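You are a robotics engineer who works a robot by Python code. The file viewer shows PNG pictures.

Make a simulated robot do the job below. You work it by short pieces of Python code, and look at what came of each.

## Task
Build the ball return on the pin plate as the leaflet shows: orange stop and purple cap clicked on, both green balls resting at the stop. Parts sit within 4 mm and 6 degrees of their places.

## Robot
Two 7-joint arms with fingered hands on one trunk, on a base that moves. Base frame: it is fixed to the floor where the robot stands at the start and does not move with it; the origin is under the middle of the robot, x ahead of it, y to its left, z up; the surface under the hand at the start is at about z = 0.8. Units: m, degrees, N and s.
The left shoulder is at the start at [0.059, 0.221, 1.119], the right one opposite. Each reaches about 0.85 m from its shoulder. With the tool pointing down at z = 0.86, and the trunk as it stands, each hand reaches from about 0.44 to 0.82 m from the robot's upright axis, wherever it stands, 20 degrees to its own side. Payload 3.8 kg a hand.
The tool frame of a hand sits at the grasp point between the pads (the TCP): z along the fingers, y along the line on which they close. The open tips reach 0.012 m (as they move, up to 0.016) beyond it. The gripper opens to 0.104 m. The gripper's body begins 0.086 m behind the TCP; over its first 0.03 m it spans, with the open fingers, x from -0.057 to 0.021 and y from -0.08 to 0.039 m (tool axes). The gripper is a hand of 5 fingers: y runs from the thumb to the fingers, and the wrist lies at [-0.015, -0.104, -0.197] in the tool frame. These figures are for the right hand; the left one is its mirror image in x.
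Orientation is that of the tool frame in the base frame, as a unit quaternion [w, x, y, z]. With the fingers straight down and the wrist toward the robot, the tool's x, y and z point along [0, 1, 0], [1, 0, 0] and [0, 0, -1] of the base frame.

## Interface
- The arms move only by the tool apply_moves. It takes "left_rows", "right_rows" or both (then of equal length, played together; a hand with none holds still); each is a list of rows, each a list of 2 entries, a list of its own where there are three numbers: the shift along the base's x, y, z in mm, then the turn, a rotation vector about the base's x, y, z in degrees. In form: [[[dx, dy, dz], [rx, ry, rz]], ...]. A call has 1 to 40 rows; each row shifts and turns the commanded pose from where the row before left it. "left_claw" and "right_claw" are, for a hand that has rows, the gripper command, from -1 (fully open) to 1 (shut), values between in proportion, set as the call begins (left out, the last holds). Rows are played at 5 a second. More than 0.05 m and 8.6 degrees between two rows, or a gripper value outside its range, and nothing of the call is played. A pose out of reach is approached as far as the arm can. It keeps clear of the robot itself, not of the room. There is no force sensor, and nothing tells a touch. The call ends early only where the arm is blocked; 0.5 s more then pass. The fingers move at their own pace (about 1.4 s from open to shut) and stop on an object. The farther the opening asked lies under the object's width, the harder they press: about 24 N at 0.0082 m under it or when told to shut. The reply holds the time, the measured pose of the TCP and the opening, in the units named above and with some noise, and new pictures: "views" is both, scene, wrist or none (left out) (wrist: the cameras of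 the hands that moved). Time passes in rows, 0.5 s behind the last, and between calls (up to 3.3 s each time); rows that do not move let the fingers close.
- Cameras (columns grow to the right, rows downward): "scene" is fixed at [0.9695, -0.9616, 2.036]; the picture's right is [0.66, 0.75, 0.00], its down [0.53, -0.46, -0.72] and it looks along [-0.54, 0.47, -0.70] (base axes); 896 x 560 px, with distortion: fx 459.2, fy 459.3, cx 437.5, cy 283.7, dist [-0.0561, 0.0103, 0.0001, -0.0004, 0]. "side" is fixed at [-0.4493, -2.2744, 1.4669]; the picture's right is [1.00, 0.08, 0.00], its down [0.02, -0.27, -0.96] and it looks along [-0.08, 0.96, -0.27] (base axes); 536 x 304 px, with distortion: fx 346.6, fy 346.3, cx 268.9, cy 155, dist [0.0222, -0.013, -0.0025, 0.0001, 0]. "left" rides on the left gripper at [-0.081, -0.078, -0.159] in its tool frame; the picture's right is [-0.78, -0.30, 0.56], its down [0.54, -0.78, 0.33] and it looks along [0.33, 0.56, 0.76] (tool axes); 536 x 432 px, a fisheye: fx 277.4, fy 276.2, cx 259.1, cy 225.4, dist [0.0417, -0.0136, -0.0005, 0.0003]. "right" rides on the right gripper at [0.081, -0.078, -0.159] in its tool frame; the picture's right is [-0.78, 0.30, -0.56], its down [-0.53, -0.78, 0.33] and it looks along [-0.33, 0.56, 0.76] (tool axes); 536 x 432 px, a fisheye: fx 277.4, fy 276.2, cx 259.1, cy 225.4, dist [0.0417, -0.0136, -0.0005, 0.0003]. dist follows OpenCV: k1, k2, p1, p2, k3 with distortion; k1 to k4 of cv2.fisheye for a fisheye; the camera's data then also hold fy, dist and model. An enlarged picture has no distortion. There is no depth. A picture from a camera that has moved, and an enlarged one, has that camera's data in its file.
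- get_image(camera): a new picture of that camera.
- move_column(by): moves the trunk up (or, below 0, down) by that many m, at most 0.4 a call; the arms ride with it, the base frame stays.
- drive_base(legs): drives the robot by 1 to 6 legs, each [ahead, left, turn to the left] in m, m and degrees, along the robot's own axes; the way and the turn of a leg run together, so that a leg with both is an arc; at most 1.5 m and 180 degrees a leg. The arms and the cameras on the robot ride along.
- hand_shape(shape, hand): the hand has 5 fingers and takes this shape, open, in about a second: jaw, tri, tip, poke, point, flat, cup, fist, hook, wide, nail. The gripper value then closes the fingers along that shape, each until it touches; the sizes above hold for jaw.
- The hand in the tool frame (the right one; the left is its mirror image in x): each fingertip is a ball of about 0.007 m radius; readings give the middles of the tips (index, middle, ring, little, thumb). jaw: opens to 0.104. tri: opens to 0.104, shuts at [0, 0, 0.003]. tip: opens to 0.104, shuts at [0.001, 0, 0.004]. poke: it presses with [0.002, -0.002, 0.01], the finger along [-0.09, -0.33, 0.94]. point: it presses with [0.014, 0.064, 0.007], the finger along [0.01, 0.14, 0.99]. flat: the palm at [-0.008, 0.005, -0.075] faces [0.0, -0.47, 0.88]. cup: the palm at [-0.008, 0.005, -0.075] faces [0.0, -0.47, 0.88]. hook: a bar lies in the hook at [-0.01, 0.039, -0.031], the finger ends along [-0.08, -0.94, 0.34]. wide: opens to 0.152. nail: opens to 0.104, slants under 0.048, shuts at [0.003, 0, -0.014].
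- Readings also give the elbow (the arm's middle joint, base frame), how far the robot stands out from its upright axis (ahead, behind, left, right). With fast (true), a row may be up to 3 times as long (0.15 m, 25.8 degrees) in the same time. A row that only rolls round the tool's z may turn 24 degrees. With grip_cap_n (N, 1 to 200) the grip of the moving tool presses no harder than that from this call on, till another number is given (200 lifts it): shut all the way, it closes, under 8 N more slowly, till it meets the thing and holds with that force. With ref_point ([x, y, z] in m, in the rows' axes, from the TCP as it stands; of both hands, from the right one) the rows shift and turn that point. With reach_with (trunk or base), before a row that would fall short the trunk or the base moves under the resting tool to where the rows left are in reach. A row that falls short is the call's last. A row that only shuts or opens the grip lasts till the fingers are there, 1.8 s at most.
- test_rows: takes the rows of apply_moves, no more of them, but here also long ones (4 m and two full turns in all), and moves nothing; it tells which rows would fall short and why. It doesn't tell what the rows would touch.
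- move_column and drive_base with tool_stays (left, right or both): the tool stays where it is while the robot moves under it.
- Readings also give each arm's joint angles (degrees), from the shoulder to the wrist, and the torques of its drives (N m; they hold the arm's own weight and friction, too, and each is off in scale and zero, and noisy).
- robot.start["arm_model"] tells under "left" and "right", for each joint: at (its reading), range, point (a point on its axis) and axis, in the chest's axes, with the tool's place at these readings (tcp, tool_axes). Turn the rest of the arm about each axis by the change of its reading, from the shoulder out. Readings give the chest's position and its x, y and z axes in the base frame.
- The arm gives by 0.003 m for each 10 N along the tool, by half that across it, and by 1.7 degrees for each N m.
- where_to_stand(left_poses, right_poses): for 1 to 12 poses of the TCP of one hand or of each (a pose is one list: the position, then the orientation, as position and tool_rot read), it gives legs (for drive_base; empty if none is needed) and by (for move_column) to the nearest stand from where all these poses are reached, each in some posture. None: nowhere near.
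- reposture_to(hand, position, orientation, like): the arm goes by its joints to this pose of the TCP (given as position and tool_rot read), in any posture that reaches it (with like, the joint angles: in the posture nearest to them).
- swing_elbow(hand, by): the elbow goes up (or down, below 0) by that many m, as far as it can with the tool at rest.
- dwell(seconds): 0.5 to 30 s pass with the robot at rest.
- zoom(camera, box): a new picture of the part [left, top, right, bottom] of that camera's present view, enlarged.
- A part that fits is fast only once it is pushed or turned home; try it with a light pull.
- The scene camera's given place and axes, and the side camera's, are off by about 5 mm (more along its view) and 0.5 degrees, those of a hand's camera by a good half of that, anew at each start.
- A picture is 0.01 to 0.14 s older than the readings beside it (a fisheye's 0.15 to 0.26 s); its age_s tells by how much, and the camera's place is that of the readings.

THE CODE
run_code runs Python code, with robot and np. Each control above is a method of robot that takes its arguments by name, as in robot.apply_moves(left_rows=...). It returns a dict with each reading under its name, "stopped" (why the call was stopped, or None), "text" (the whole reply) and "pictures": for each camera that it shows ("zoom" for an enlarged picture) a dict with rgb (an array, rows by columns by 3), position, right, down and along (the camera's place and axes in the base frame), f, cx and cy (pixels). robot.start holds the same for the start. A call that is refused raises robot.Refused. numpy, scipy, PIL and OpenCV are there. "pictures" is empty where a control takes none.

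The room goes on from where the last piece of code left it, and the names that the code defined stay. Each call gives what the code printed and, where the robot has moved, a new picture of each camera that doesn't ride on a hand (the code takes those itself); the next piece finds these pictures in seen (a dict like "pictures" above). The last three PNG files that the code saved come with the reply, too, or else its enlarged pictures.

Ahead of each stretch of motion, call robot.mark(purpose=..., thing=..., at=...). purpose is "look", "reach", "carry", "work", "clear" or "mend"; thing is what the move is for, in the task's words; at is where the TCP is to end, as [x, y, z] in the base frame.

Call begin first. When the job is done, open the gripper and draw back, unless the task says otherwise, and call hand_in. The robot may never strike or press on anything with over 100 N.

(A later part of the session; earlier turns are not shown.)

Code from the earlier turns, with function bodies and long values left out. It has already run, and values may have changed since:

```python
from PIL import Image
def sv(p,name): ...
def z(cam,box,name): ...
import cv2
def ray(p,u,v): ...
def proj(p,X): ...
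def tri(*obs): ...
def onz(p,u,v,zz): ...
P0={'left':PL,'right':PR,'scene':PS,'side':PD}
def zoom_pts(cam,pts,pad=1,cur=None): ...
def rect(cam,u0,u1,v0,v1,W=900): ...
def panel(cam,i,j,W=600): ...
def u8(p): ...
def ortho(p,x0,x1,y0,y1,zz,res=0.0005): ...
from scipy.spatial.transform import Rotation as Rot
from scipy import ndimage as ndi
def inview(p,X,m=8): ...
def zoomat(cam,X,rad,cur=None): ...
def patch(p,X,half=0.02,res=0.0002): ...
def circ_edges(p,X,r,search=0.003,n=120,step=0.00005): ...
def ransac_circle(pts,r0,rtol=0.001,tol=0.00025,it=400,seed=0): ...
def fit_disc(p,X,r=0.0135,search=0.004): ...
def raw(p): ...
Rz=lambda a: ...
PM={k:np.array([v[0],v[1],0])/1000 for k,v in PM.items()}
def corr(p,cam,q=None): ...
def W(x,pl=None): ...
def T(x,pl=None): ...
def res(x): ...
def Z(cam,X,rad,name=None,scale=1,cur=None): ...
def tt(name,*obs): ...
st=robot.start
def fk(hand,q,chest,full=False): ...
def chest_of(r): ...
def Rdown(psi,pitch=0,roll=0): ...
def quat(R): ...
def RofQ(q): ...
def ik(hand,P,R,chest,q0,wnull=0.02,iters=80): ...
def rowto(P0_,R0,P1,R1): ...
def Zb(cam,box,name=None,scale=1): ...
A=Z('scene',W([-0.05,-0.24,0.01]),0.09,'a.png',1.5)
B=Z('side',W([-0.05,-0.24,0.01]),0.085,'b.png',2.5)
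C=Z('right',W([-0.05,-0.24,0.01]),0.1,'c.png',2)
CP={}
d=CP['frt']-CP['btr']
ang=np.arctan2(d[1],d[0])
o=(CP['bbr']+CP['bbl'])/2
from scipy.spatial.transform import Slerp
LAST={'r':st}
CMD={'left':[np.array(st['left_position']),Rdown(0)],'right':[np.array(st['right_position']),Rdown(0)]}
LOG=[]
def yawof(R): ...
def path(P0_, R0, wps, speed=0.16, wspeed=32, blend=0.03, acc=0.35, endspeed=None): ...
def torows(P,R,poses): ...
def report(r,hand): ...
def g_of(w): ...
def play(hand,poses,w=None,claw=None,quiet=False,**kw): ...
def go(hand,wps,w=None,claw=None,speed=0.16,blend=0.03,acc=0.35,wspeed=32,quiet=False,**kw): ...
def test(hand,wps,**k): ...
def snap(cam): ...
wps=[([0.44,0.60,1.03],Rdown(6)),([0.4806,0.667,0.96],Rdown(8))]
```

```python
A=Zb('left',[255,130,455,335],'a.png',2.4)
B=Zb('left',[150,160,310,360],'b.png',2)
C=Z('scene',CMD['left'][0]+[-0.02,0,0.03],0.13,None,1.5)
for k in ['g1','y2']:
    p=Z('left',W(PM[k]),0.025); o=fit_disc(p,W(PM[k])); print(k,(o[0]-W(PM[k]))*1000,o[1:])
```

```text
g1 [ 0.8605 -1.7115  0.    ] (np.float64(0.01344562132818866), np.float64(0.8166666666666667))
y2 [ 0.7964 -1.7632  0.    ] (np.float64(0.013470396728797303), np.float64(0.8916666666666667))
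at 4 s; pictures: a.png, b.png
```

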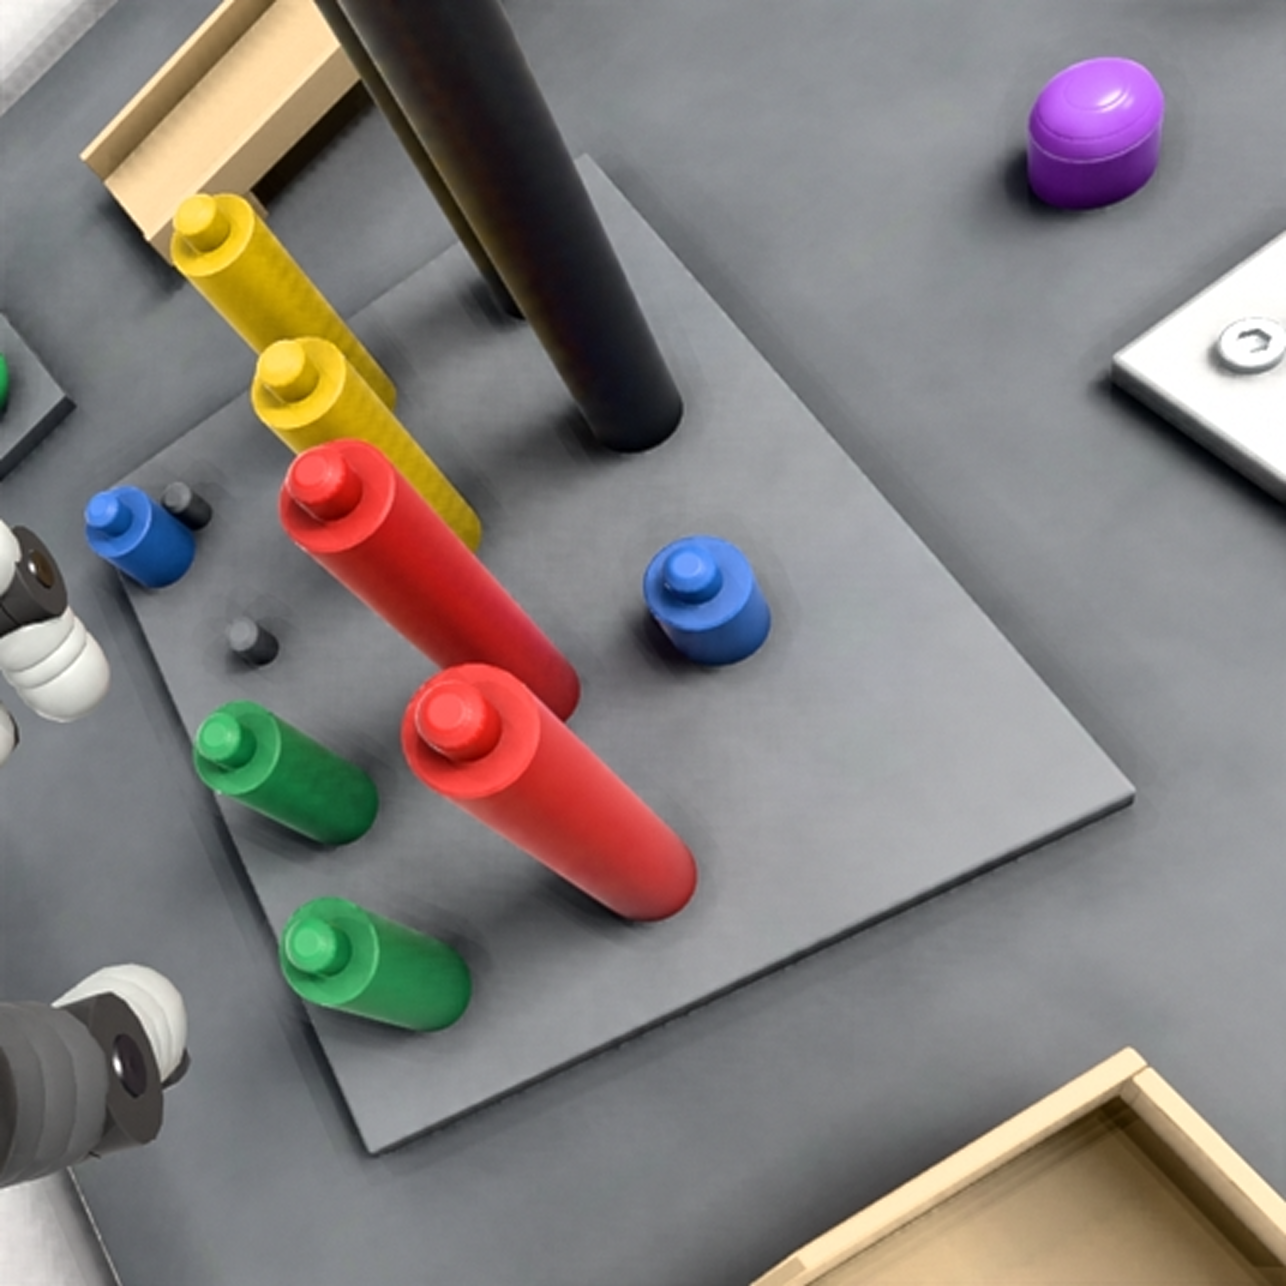

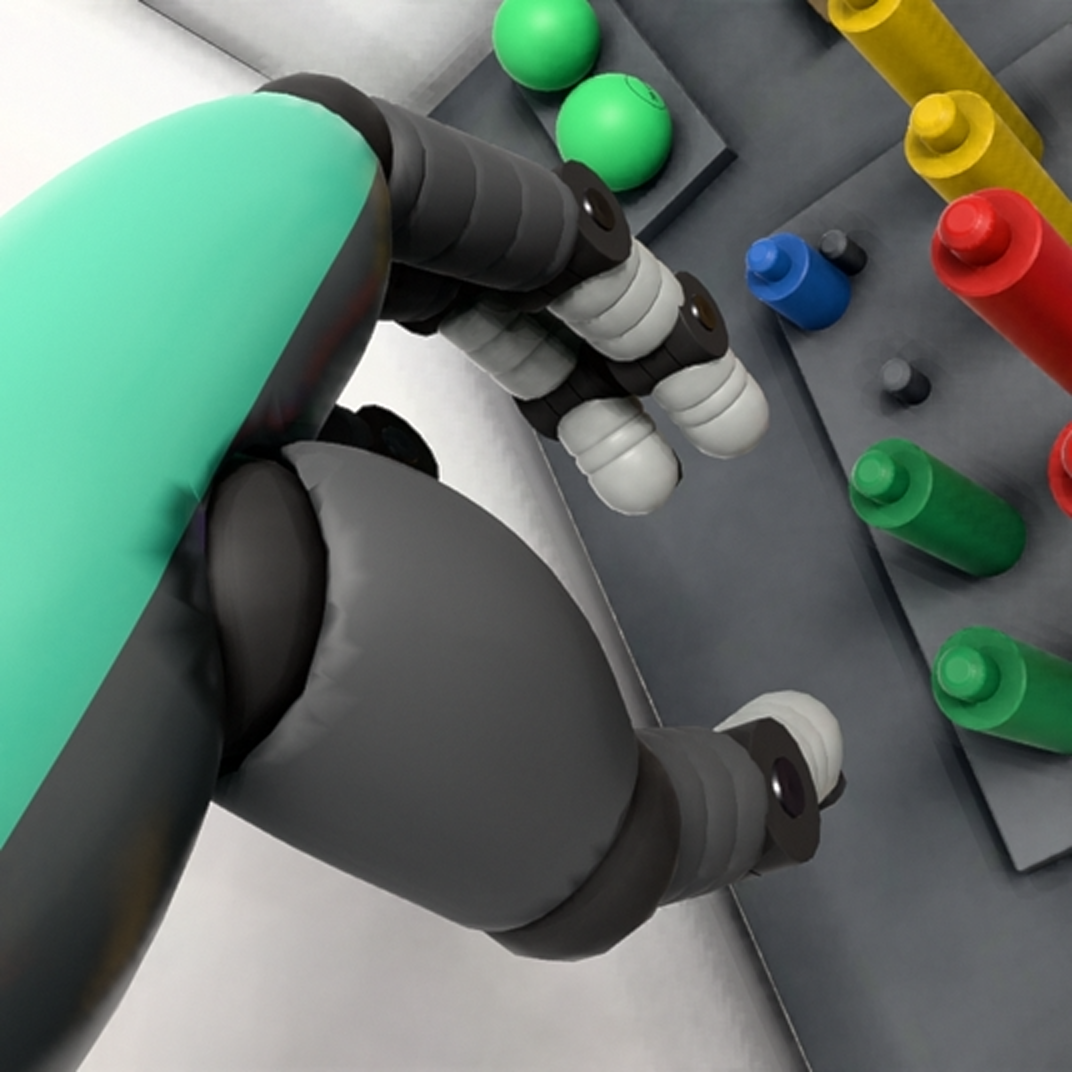

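```python
from scipy.spatial import ConvexHull
class Solid:
    def __init__(s,kind,**k):
        s.kind=kind; s.__dict__.update(k)
        if kind=='cyl':
            th=np.linspace(0,2*np.pi,16,endpoint=False); r1=k.get('r1',s.r); s.r1=r1
            V=np.vstack([np.c_[s.c[0]+s.r*np.cos(th),s.c[1]+s.r*np.sin(th),np.full(16,s.z0)],np.c_[s.c[0]+r1*np.cos(th),s.c[1]+r1*np.sin(th),np.full(16,s.z1)]])
        else: V=np.array(s.V,float)
        s.V=V; s.eq=np.unique(ConvexHull(V).equations.round(7),axis=0)
def cyl(r,z0,z1,c=(0,0),r1=None,rims=(1,1),sil=True): return Solid('cyl',r=r/1000,z0=z0/1000,z1=z1/1000,c=np.array(c)/1000,r1=(r if r1 is None else r1)/1000,rims=rims,sil=sil)
def prism(poly,y0,y1,edges=True):
    n=len(poly); V=[[x,y0,z_] for x,z_ in poly]+[[x,y1,z_] for x,z_ in poly]
    E=[(i,(i+1)%n) for i in range(n)]+[(n+i,n+(i+1)%n) for i in range(n)]+[(i,n+i) for i in range(n)]
    return Solid('poly',V=np.array(V)/1000,E=E if edges else [])
def hidden(P,C,solids,eps=0.00015):
    D=C-P; L=np.linalg.norm(D,axis=1); D=D/L[:,None]; h=np.zeros(len(P),bool)
    for s in solids:
        n=s.eq[:,:3]; d0=P@n.T+s.eq[:,3]+eps; dn=D@n.T
        with np.errstate(divide='ignore',invalid='ignore'): t=-d0/dn
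        tin=np.where(dn<-1e-12,t,-np.inf).max(1); tout=np.where(dn>1e-12,t,np.inf).min(1)
        par=((abs(dn)<=1e-12)&(d0>0)).any(1)
        h|=(np.maximum(tin,0)<np.minimum(tout,L))&~par
    return h
def samples(solids,C,ds=0.0015):
    P=[];Tn=[]
    for s in solids:
        if s.kind=='cyl':
            for on,r,zz in ((s.rims[0],s.r,s.z0),(s.rims[1],s.r1,s.z1)):
                if on:
                    th=np.linspace(0,2*np.pi,max(16,int(2*np.pi*r/ds)),endpoint=False)
                    P.append(np.c_[s.c[0]+r*np.cos(th),s.c[1]+r*np.sin(th),np.full(len(th),zz)]); Tn.append(np.c_[-np.sin(th),np.cos(th),0*th])
            if s.sil and s.r==s.r1:
                d=C[:2]-s.c; dn=np.linalg.norm(d)
                if dn>s.r*1.05:
                    for sg in (1,-1):
                        a_=np.arctan2(d[1],d[0])+sg*np.arccos(s.r/dn); zs=np.arange(s.z0+ds,s.z1-ds/2,ds)
                        P.append(np.c_[np.full(len(zs),s.c[0]+s.r*np.cos(a_)),np.full(len(zs),s.c[1]+s.r*np.sin(a_)),zs]); Tn.append(np.tile([0,0,1.],(len(zs),1)))
        else:
            for i,j in s.E:
                a_,b_=s.V[i],s.V[j]; L=np.linalg.norm(b_-a_); n=int(L/ds)
                if n>=2:
                    t=(np.arange(n)+0.5)/n; P.append(a_+np.outer(t,b_-a_)); Tn.append(np.tile((b_-a_)/L,(n,1)))
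    P=np.vstack(P);Tn=np.vstack(Tn); v=~hidden(P,C,solids)
    return P[v],Tn[v]
def pj(p,X):
    c=(X-p['position'])@np.array([p['right'],p['down'],p['along']]).T
    return c[:,:2]/c[:,2:]*p['f']+[p['cx'],p['cy']]
def find_edges(p,X,Tn,search,occ=None,gmin=2.0):
    uv=pj(p,X); t=pj(p,X+Tn*1e-4)-uv; t/=np.linalg.norm(t,axis=1)[:,None]+1e-12; n=np.c_[-t[:,1],t[:,0]]
    dist=(X-p['position'])@p['along']; ppm=p['f']/dist
    H,Wd=p['rgb'].shape[:2]
    if 'lab' not in p: p['lab']=cv2.cvtColor(cv2.GaussianBlur(u8(p),(0,0),0.8).astype('float32')/255,cv2.COLOR_RGB2Lab)*np.float32([2.0,1.5,1.5])
    S=max(2.5,search*np.median(ppm)); ss=np.arange(-S-2,S+2.01,0.25)
    prof=0
    for o in (-1.5,0,1.5):
        g=uv[:,None]+n[:,None]*ss[None,:,None]+t[:,None]*o
        prof=prof+cv2.remap(p['lab'],g[...,0].astype('float32'),g[...,1].astype('float32'),cv2.INTER_LINEAR)/3
    G=np.linalg.norm(ndi.gaussian_filter1d(prof,2.5,axis=1,order=1),axis=2)*4
    pk=np.zeros_like(G,bool); pk[:,1:-1]=(G[:,1:-1]>=G[:,:-2])&(G[:,1:-1]>G[:,2:]); pk&=abs(ss)<=S
    sc=np.where(pk,np.sqrt(G)*np.exp(-0.5*(ss/S/0.8)**2),0); i=sc.argmax(1); ar=np.arange(len(i))
    ok=(sc.max(1)>0)&(G[ar,i]>gmin)&(uv[:,0]>S+3)&(uv[:,0]<Wd-S-3)&(uv[:,1]>S+3)&(uv[:,1]<H-S-3)&(dist>0.02)
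    if occ: ok&=~occ(X,p['position'])
    return ok,uv+n*ss[i][:,None],n,ppm,np.clip(G[ar,i]/8,0.25,1)
def fit(solids,pos,R,pics,sig=(5,5,5,3,3,1e-3),searches=(0.003,0.0015,0.0008,0.0005),occ=None,prior=None,verbose=True,ds=0.0015):
    # sig: prior sigma in mm (world xyz) and degrees (world xyz)
    pos0=np.array(pos,float); R0=np.array(R,float); x=np.zeros(6); sg=np.r_[np.array(sig[:3])/1000,np.radians(sig[3:])]
    pose=lambda x:(pos0+x[:3],Rot.from_rotvec(x[3:]).as_matrix()@R0)
    for se in searches:
        for rep in range(2):
            po,Ro=pose(x); data=[]
            for p in pics:
                Pm,Tn=samples(solids,(p['position']-po)@Ro,ds)
                ok,e,n,ppm,wt=find_edges(p,Pm@Ro.T+po,Tn@Ro.T,se,occ); data.append((p,Pm[ok],e[ok],n[ok],ppm[ok],wt[ok]))
            for it in range(5):
                def rr(x):
                    po,Ro=pose(x); return np.concatenate([((pj(p,Pm@Ro.T+po)-e)*n).sum(1)/ppm for p,Pm,e,n,ppm,wt in data])
                r0=rr(x); J=np.array([(rr(x+np.eye(6)[k]*1e-6)-r0)/1e-6 for k in range(6)]).T
                c=max(se*0.35,0.00015); w=np.concatenate([d[5]*d[0].get('w',1) for d in data])/(1+(r0/c)**2)**2/0.001**2
                Hs=J.T@(J*w[:,None])+np.diag(1/sg**2); x=x-np.linalg.solve(Hs,J.T@(w*r0)+x/sg**2)
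    po,Ro=pose(x); r0=rr(x); k=0; info=[]
    for d in data:
        q=r0[k:k+len(d[1])]; k+=len(d[1]); info.append('%s %d/%d'%(d[0].get('cam'),(abs(q)<0.00025).sum(),len(q)))
    sd=np.sqrt(np.diag(np.linalg.inv(Hs)))
    if verbose: print('fit T',(T(po)*1000).round(2),'d',(x[:3]*1000).round(2),'rot',np.degrees(x[3:]).round(2),'sd',(sd[:3]*1000).round(2),np.degrees(sd[3:]).round(2),info)
    return po,Ro
def overlay(p,items,name=None,scale=1,col=(255,0,255)):
    im=u8(p).copy()
    if scale!=1: im=cv2.resize(im,None,fx=scale,fy=scale,interpolation=cv2.INTER_CUBIC)
    for solids,po,Ro in items:
        Pm,Tn=samples(solids,(p['position']-po)@Ro,0.0012)
        for u,v in (pj(p,Pm@Ro.T+po)+0.5)*scale-0.5:
            if abs(u)<5000 and abs(v)<5000: cv2.circle(im,(int(round(u*8)),int(round(v*8))),8,col,-1,cv2.LINE_AA,3)
    if name: Image.fromarray(im).save(name)
    return im
def post(h,r=11): return [cyl(r,0,h),cyl(5,h,h+8,rims=(1,0)),cyl(5,h+8,h+10,r1=3.2,rims=(0,1))]
HP={'g':54,'b':24.5,'y':83.5,'r':113,'k':187}
I3=np.eye(3)
RKP={'ga':[0.4806,0.667],'gb':[0.5264,0.6738],'ra':[0.4873,0.6155],'rb':[0.533,0.622],'ya':[0.5793,0.6286],'yb':[0.6252,0.6349],'ka':[0.5856,0.5766],'kb':[0.6312,0.583],'ba':[0.5317,0.581]}
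RKP['bb']=onz(A,107,511,0.8103+0.0345)[:2]; print(RKP['bb'],onz(A,245,635,0.824),onz(A,178,494,0.824))
RKP={k:np.r_[v[:2],0.8103] for k,v in RKP.items()}
S1=Z('scene',W([0.17,0.27,0.07]),0.13); S2=Z('side',W([0.17,0.27,0.08]),0.12); L1=Zb('left',[255,130,455,335])
for k in RKP:
    print(k); f1=fit(post(HP[k[0]]),RKP[k],I3,[S1,S2],sig=(5,5,1,.3,.3,1e-3)); f2=fit(post(HP[k[0]]),RKP[k],I3,[L1],sig=(5,5,.1,.1,.1,1e-3))
    if k!='bb': RKP[k]=f1[0]
items=[(post(HP[k[0]]),RKP[k],I3) for k in RKP]
overlay(S1,items,'a.png',1.5);overlay(S2,items,'b.png',2.5);overlay(L1,items,'c.png',2.4);
```

```text
[0.6099 0.6942] [0.5716 0.6759 0.824 ] [0.6185 0.6822 0.824 ]
ga
fit T [104.89 324.2    0.79] d [-0.3  -4.24  0.75] rot [-0.   -0.01  0.  ] sd [0.18 0.42 0.3 ] [0.29 0.25 0.  ] ['scene 46/65', 'side 52/168']
fit T [106.78 327.     0.04] d [ 0.79 -1.04 -0.  ] rot [ 0.  0. -0.] sd [0.28 0.31 0.1 ] [0.1 0.1 0. ] ['left 96/155']
gb
fit T [150.41 322.74   0.16] d [-1.79 -0.5   0.12] rot [ 0.01 -0.02 -0.  ] sd [0.18 0.45 0.28] [0.29 0.25 0.  ] ['scene 41/72', 'side 59/118']
fit T [152.28 321.12   0.04] d [ 0.44 -1.57  0.  ] rot [-0.  0.  0.] sd [0.38 0.3  0.1 ] [0.1 0.1 0. ] ['left 70/150']
ra
fit T [ 98.17 276.94   0.4 ] d [-1.08 -0.1   0.36] rot [-0.02 -0.05 -0.  ] sd [0.19 0.41 0.26] [0.24 0.15 0.  ] ['scene 92/149', 'side 96/207']
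fit T [100.41 275.15   0.04] d [ 1.55 -1.24  0.  ] rot [ 0.01  0.   -0.  ] sd [0.4 0.2 0.1] [0.09 0.1  0.  ] ['left 113/167']
rb
fit T [146.13 270.4    0.35] d [ 1.22 -0.33  0.32] rot [-0.01 -0.04 -0.  ] sd [0.17 0.37 0.24] [0.24 0.13 0.  ] ['scene 93/152', 'side 99/159']
fit T [146.24 269.25   0.04] d [ 1.62 -1.41 -0.  ] rot [0.01 0.   0.  ] sd [0.4  0.18 0.1 ] [0.09 0.1  0.  ] ['left 118/169']
ya
fit T [189.46 261.43   0.42] d [-0.92 -4.21  0.38] rot [ 0.01 -0.02  0.  ] sd [0.16 0.38 0.41] [0.28 0.18 0.  ] ['scene 63/79', 'side 68/157']
fit T [192.16 263.21   0.04] d [ 1.22 -1.79  0.  ] rot [-0.  0. -0.] sd [0.42 0.16 0.1 ] [0.09 0.1  0.  ] ['left 95/160']
yb
fit T [235.31 259.84   0.41] d [-2.16 -0.02  0.37] rot [-0.   -0.06 -0.  ] sd [0.18 0.42 0.31] [0.28 0.19 0.  ] ['scene 56/69', 'side 78/135']
fit T [237.79 257.29   0.04] d [ 0.9  -1.82  0.  ] rot [ 0.  0. -0.] sd [0.5  0.17 0.1 ] [0.09 0.1  0.  ] ['left 82/153']
ka
fit T [185.18 212.98   0.4 ] d [ 1.36 -0.09  0.36] rot [-0.01 -0.02 -0.  ] sd [0.13 0.36 0.27] [0.17 0.07 0.  ] ['scene 149/189', 'side 143/223']
fit T [182.84 212.56   0.04] d [-0.78 -1.11 -0.  ] rot [-0. -0. -0.] sd [1.29 0.15 0.1 ] [0.08 0.1  0.  ] ['left 145/184']
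kb
fit T [230.8  206.98   0.33] d [ 1.36 -0.3   0.29] rot [-0.02 -0.03 -0.  ] sd [0.16 0.42 0.34] [0.19 0.08 0.  ] ['scene 125/156', 'side 117/202']
fit T [230.09 207.86   0.04] d [0.44 0.36 0.  ] rot [ 0.  0. -0.] sd [2.   0.44 0.1 ] [0.1 0.1 0. ] ['left 18/30']
ba
fit T [133.06 231.49   0.45] d [ 0.12 -0.3   0.41] rot [ 0. -0. -0.] sd [0.3  0.58 0.28] [0.3 0.3 0. ] ['scene 42/77', 'side 35/126']
fit T [134.14 230.34   0.04] d [ 1.45 -1.13  0.  ] rot [ 0.  0. -0.] sd [0.45 0.19 0.1 ] [0.1 0.1 0. ] ['left 46/102']
bb
fit T [238.8  322.38   0.07] d [0.12 1.91 0.03] rot [-0.   -0.01  0.  ] sd [0.24 0.82 0.55] [0.3  0.29 0.  ] ['scene 24/29', 'side 13/45']
fit T [242.02 321.15   0.04] d [3.55 1.58 0.  ] rot [-0.  0.  0.] sd [0.42 0.39 0.1 ] [0.1 0.1 0. ] ['left 45/113']
at 4 s; pictures: a.png, b.png, c.png
```

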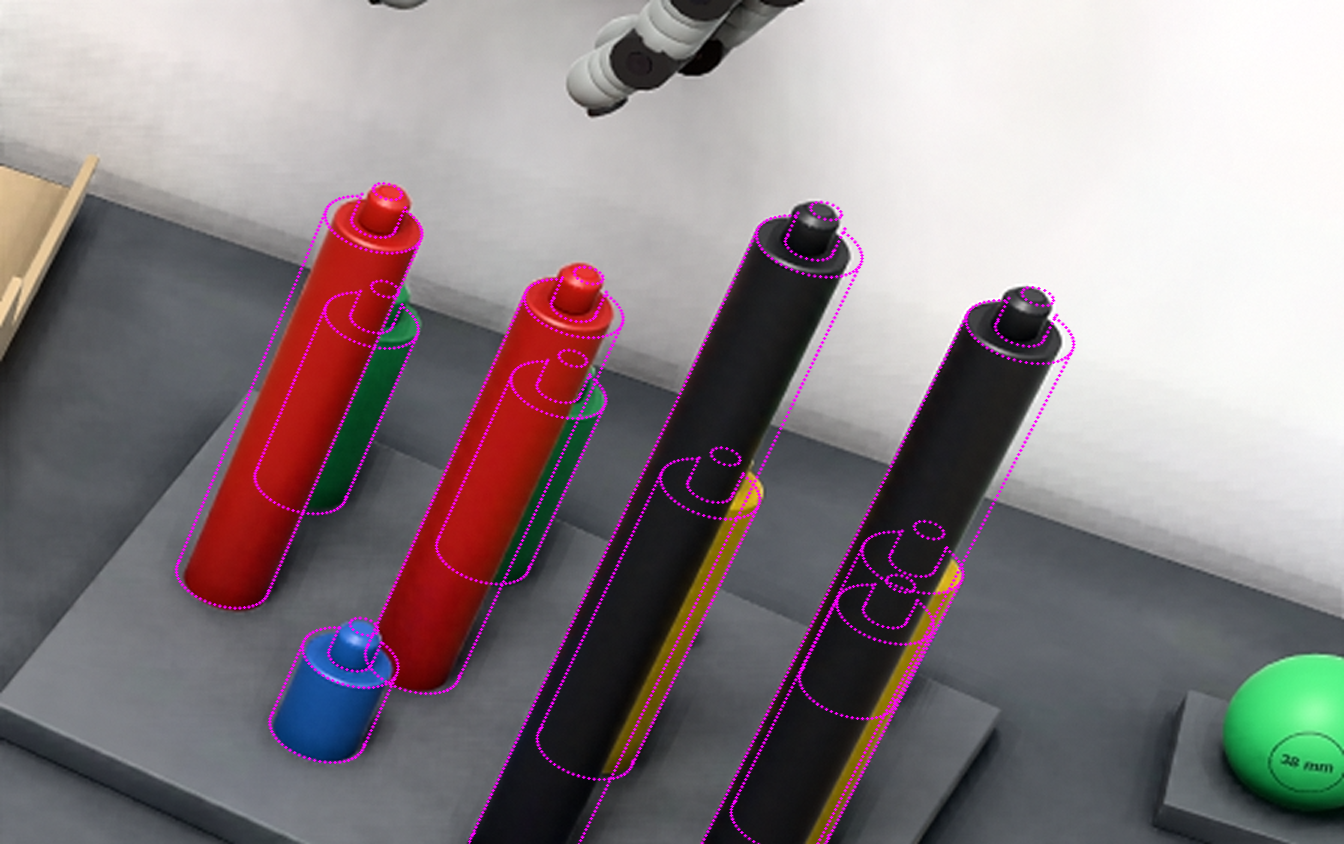

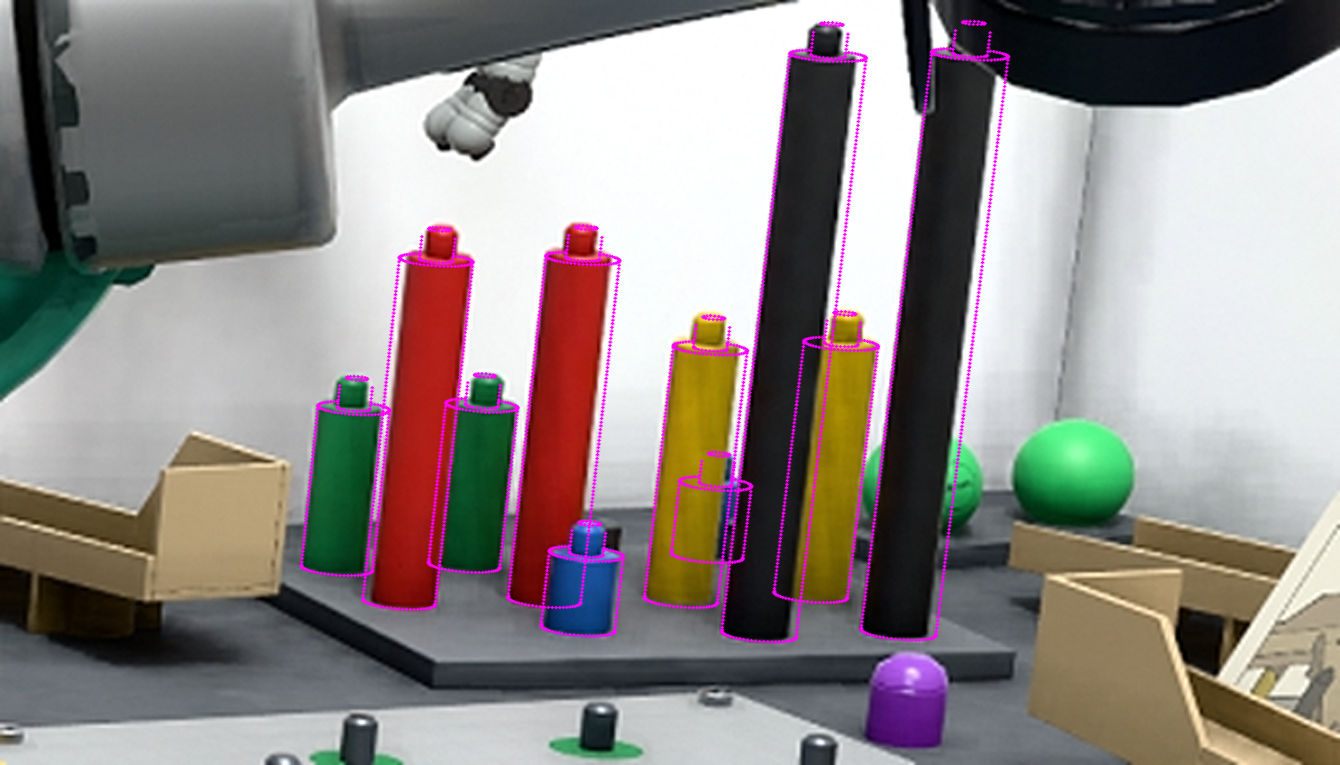

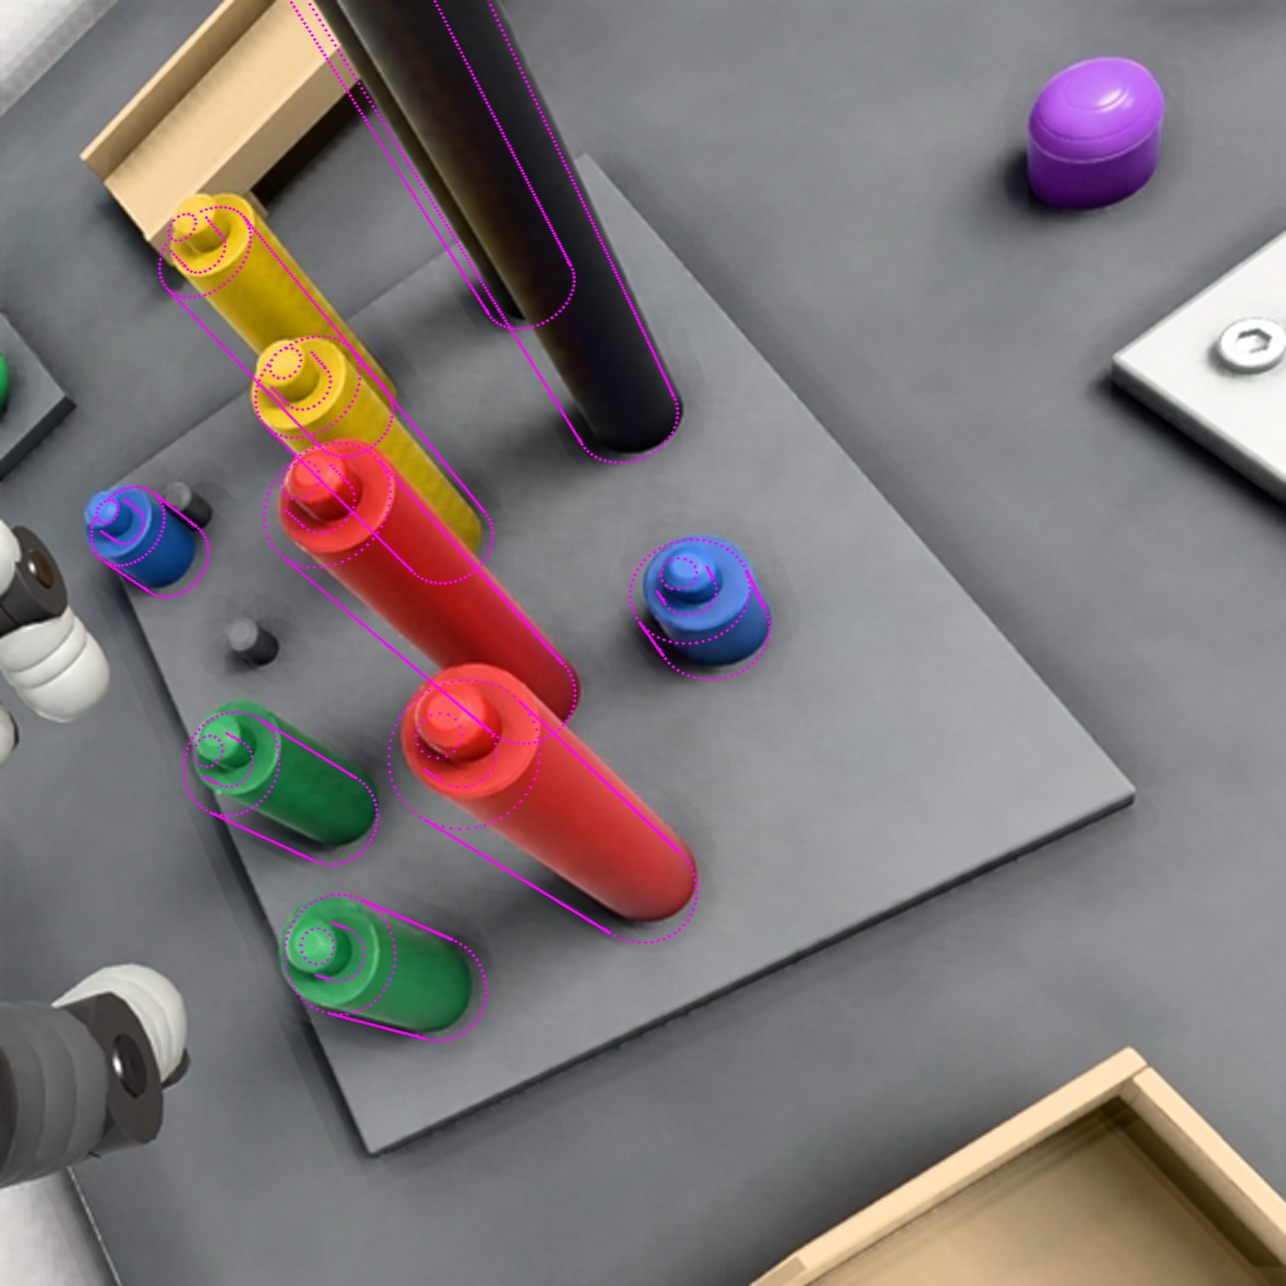

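```python
for r_ in (9.2,9.4,9.5,9.6,9.8,10):
    print(r_,end=' '); fit([cyl(r_,0,113)],np.array([0.4873,0.6155,0.8103]),I3,[L1],sig=(5,5,1,.3,.3,1e-3))
for r_ in (4.4,4.6,4.75,5):
    print(r_,end=' '); fit([cyl(9.5,0,113),cyl(r_,113,121.5,rims=(1,0)),cyl(r_,121.5,123,r1=r_-1.7,rims=(0,1))],np.array([0.4873,0.6155,0.8103]),I3,[L1],sig=(5,5,1,.3,.3,1e-3))
def post(h,r=9.5,rp=4.7): return [cyl(r,0,h),cyl(rp,h,h+8.3,rims=(1,0)),cyl(rp,h+8.3,h+10,r1=rp-1.7,rims=(0,1))]
def occl(items):
    def f(X,C):
        h=np.zeros(len(X),bool)
        for solids,po,Ro in items: h|=hidden((X-po)@Ro,(C-po)@Ro,solids,eps=-0.0003)
        return h
    return f
RKP={'ga':[0.4806,0.667],'gb':[0.5264,0.6738],'ra':[0.4873,0.6155],'rb':[0.533,0.622],'ya':[0.5793,0.6286],'yb':[0.6252,0.6349],'ka':[0.5856,0.5766],'kb':[0.6312,0.583],'ba':[0.5317,0.581],'bb':[0.6105,0.6955]}
RKP={k:np.r_[v[:2],0.8103] for k,v in RKP.items()}; RKL={}
for k in RKP:
    oc=occl([(post(HP[j[0]]),RKP[j],I3) for j in RKP if j!=k])
    print(k); f1=fit(post(HP[k[0]]),RKP[k],I3,[S1,S2],sig=(5,5,1,.3,.3,1e-3),occ=oc); f2=fit(post(HP[k[0]]),RKP[k],I3,[L1],sig=(5,5,.1,.1,.1,1e-3),occ=oc)
    if k!='bb': RKP[k]=f1[0]
    RKL[k]=f2[0]
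overlay(L1,[(post(HP[k[0]]),RKL[k],I3) for k in RKP],'c.png',2.4)
Pt=np.array(LAST['r']['left_position']); Rt=RofQ(LAST['r']['left_tool_rot'])
for n,b,c in [('idx PIP side',(596,208),(812,602)),('idx DIP side',(701,312),(755,668)),('idx tip',(724,410),(714,688)),('mid tip',(634,468),(738,650)),('th IP side',(789,787),(512,527)),('th tip',(793,740),(540,590)),('th MP',(565,840),(548,400)),('idx MCP',(318,135),(845,440)),('th base',(250,600),(645,292))]:
    X,e=tri((B,*b),(C,*c)); print(n,((X-Pt)@Rt*1000).round(1),e)
```

```text
9.2 fit T [ 99.43 274.87   0.03] d [ 0.68 -1.77 -0.01] rot [ 0.09  0.06 -0.  ] sd [0.45 0.39 0.98] [0.21 0.21 0.  ] ['left 95/136']
9.4 fit T [ 99.58 274.69   0.06] d [ 0.88 -1.9   0.02] rot [0.1  0.08 0.  ] sd [0.43 0.37 0.98] [0.21 0.21 0.  ] ['left 99/172']
9.5 fit T [ 99.8  273.67   0.05] d [ 1.35 -2.83  0.01] rot [ 0.09  0.04 -0.  ] sd [0.46 0.23 0.98] [0.17 0.23 0.  ] ['left 94/200']
9.6 fit T [ 99.86 273.78   0.07] d [ 1.38 -2.71  0.04] rot [ 0.07  0.05 -0.  ] sd [0.43 0.22 0.99] [0.17 0.23 0.  ] ['left 97/208']
9.8 fit T [ 99.9  273.98   0.2 ] d [ 1.36 -2.5   0.16] rot [0.04 0.02 0.  ] sd [0.38 0.21 0.97] [0.17 0.22 0.  ] ['left 136/211']
10 fit T [100.13 274.23   0.25] d [ 1.52 -2.2   0.21] rot [0.05 0.14 0.  ] sd [0.35 0.22 0.88] [0.14 0.18 0.  ] ['left 202/211']
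4.4 fit T [ 99.87 273.66   0.08] d [ 1.42 -2.82  0.04] rot [ 0.06  0.05 -0.  ] sd [0.45 0.22 0.98] [0.16 0.22 0.  ] ['left 108/231']
4.6 fit T [ 99.88 273.65   0.09] d [ 1.43 -2.82  0.05] rot [ 0.05  0.05 -0.  ] sd [0.47 0.22 0.98] [0.16 0.22 0.  ] ['left 110/232']
4.75 fit T [ 99.89 273.66   0.1 ] d [ 1.44 -2.82  0.06] rot [ 0.04  0.06 -0.  ] sd [0.48 0.23 0.97] [0.16 0.22 0.  ] ['left 112/235']
5 fit T [ 99.83 273.67   0.06] d [ 1.38 -2.82  0.02] rot [ 0.07  0.04 -0.  ] sd [0.45 0.23 0.97] [0.16 0.22 0.  ] ['left 103/230']
ga
fit T [106.3  328.29  -0.11] d [-0.02  0.08 -0.15] rot [ 0.01 -0.01  0.  ] sd [0.17 0.41 0.22] [0.29 0.24 0.  ] ['scene 52/75', 'side 77/161']
fit T [106.5  325.24   0.04] d [ 0.99 -2.81 -0.  ] rot [ 0. -0. -0.] sd [0.23 0.22 0.1 ] [0.1 0.1 0. ] ['left 76/164']
gb
fit T [151.92 322.47   0.  ] d [-0.26 -0.37 -0.04] rot [ 0.   -0.03  0.  ] sd [0.18 0.42 0.26] [0.29 0.24 0.  ] ['scene 49/68', 'side 72/119']
fit T [152.12 319.41   0.04] d [ 0.74 -3.26 -0.  ] rot [-0. -0.  0.] sd [0.26 0.21 0.1 ] [0.1 0.1 0. ] ['left 71/161']
ra
fit T [ 98.95 276.43   0.36] d [-0.19 -0.39  0.32] rot [-0.05 -0.   -0.  ] sd [0.16 0.37 0.26] [0.23 0.12 0.  ] ['scene 105/227', 'side 107/235']
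fit T [ 99.61 274.42   0.04] d [ 0.97 -2.16  0.  ] rot [ 0.01  0.01 -0.  ] sd [0.28 0.25 0.1 ] [0.09 0.09 0.  ] ['left 102/225']
rb
fit T [144.6  270.74   0.3 ] d [-0.35 -0.4   0.27] rot [-0.03 -0.01  0.  ] sd [0.16 0.38 0.3 ] [0.24 0.12 0.  ] ['scene 99/218', 'side 97/210']
fit T [145.65 267.77   0.04] d [ 1.45 -2.99  0.  ] rot [0.02 0.01 0.  ] sd [0.4  0.18 0.1 ] [0.09 0.1  0.  ] ['left 104/197']
ya
fit T [191.08 264.99   0.17] d [-0.29 -0.35  0.13] rot [-0.03 -0.04 -0.  ] sd [0.18 0.41 0.27] [0.28 0.18 0.  ] ['scene 71/85', 'side 90/201']
fit T [191.54 261.73   0.04] d [ 1.01 -3.38  0.  ] rot [ 0.  0. -0.] sd [0.42 0.17 0.1 ] [0.09 0.1  0.  ] ['left 95/142']
yb
fit T [236.79 259.36   0.15] d [-0.61 -0.09  0.11] rot [-0.01 -0.07 -0.  ] sd [0.18 0.41 0.29] [0.28 0.18 0.  ] ['scene 63/66', 'side 83/129']
fit T [237.03 260.79   0.04] d [-0.75  1.36 -0.  ] rot [-0. -0. -0.] sd [0.72 0.31 0.1 ] [0.1 0.1 0. ] ['left 29/96']
ka
fit T [183.68 213.04   0.44] d [-0.1  -0.42  0.4 ] rot [-0.06 -0.02 -0.  ] sd [0.14 0.41 0.22] [0.17 0.07 0.  ] ['scene 162/312', 'side 260/339']
fit T [184.43 213.78   0.04] d [0.44 0.49 0.  ] rot [-0. -0.  0.] sd [0.66 0.23 0.1 ] [0.09 0.1  0.  ] ['left 66/114']
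kb
fit T [229.28 207.28   0.44] d [-0.19 -0.41  0.4 ] rot [-0.02 -0.01 -0.  ] sd [0.15 0.4  0.24] [0.18 0.08 0.  ] ['scene 148/272', 'side 238/304']
fit T [229.35 205.05   0.04] d [ 0.47 -2.54  0.  ] rot [-0. -0.  0.] sd [2.82 0.27 0.1 ] [0.09 0.1  0.  ] ['left 63/80']
ba
fit T [132.68 230.86   0.26] d [-0.08 -1.01  0.22] rot [-0.    0.01  0.  ] sd [0.17 0.43 0.27] [0.3  0.28 0.  ] ['scene 46/114', 'side 52/121']
fit T [133.34 228.97   0.04] d [ 1.05 -2.66  0.  ] rot [ 0. -0.  0.] sd [0.31 0.18 0.1 ] [0.1 0.1 0. ] ['left 62/125']
bb
fit T [238.94 322.18   0.11] d [-0.32  0.5   0.07] rot [-0. -0.  0.] sd [1.43 3.8  0.82] [0.3 0.3 0. ] ['scene 0/0', 'side 6/16']
fit T [240.97 321.46   0.04] d [1.83 0.33 0.  ] rot [ 0. -0. -0.] sd [0.4  0.31 0.1 ] [0.1 0.1 0. ] ['left 43/115']
idx PIP side [-21.1  40.4 -35.6] [0.1, 0.1]
idx DIP side [-19.5  34.3 -11. ] [0.0, 0.0]
idx tip [-11.4  26.6   3.4] [0.6, 0.6]
mid tip [ 5.5 25.7  1.3] [0.5, 0.5]
th IP side [-11.1 -34.5 -18. ] [0.1, 0.1]
th tip [ -4.3 -23.5   0.8] [0.1, 0.1]
th MP [ -4.  -39.4 -52.1] [0.2, 0.2]
idx MCP [-15.1  31.4 -78.8] [0.8, 0.8]
th base [-12.4 -26.5 -94.8] [0.3, 0.3]
at 4 s; pictures: c.png
```

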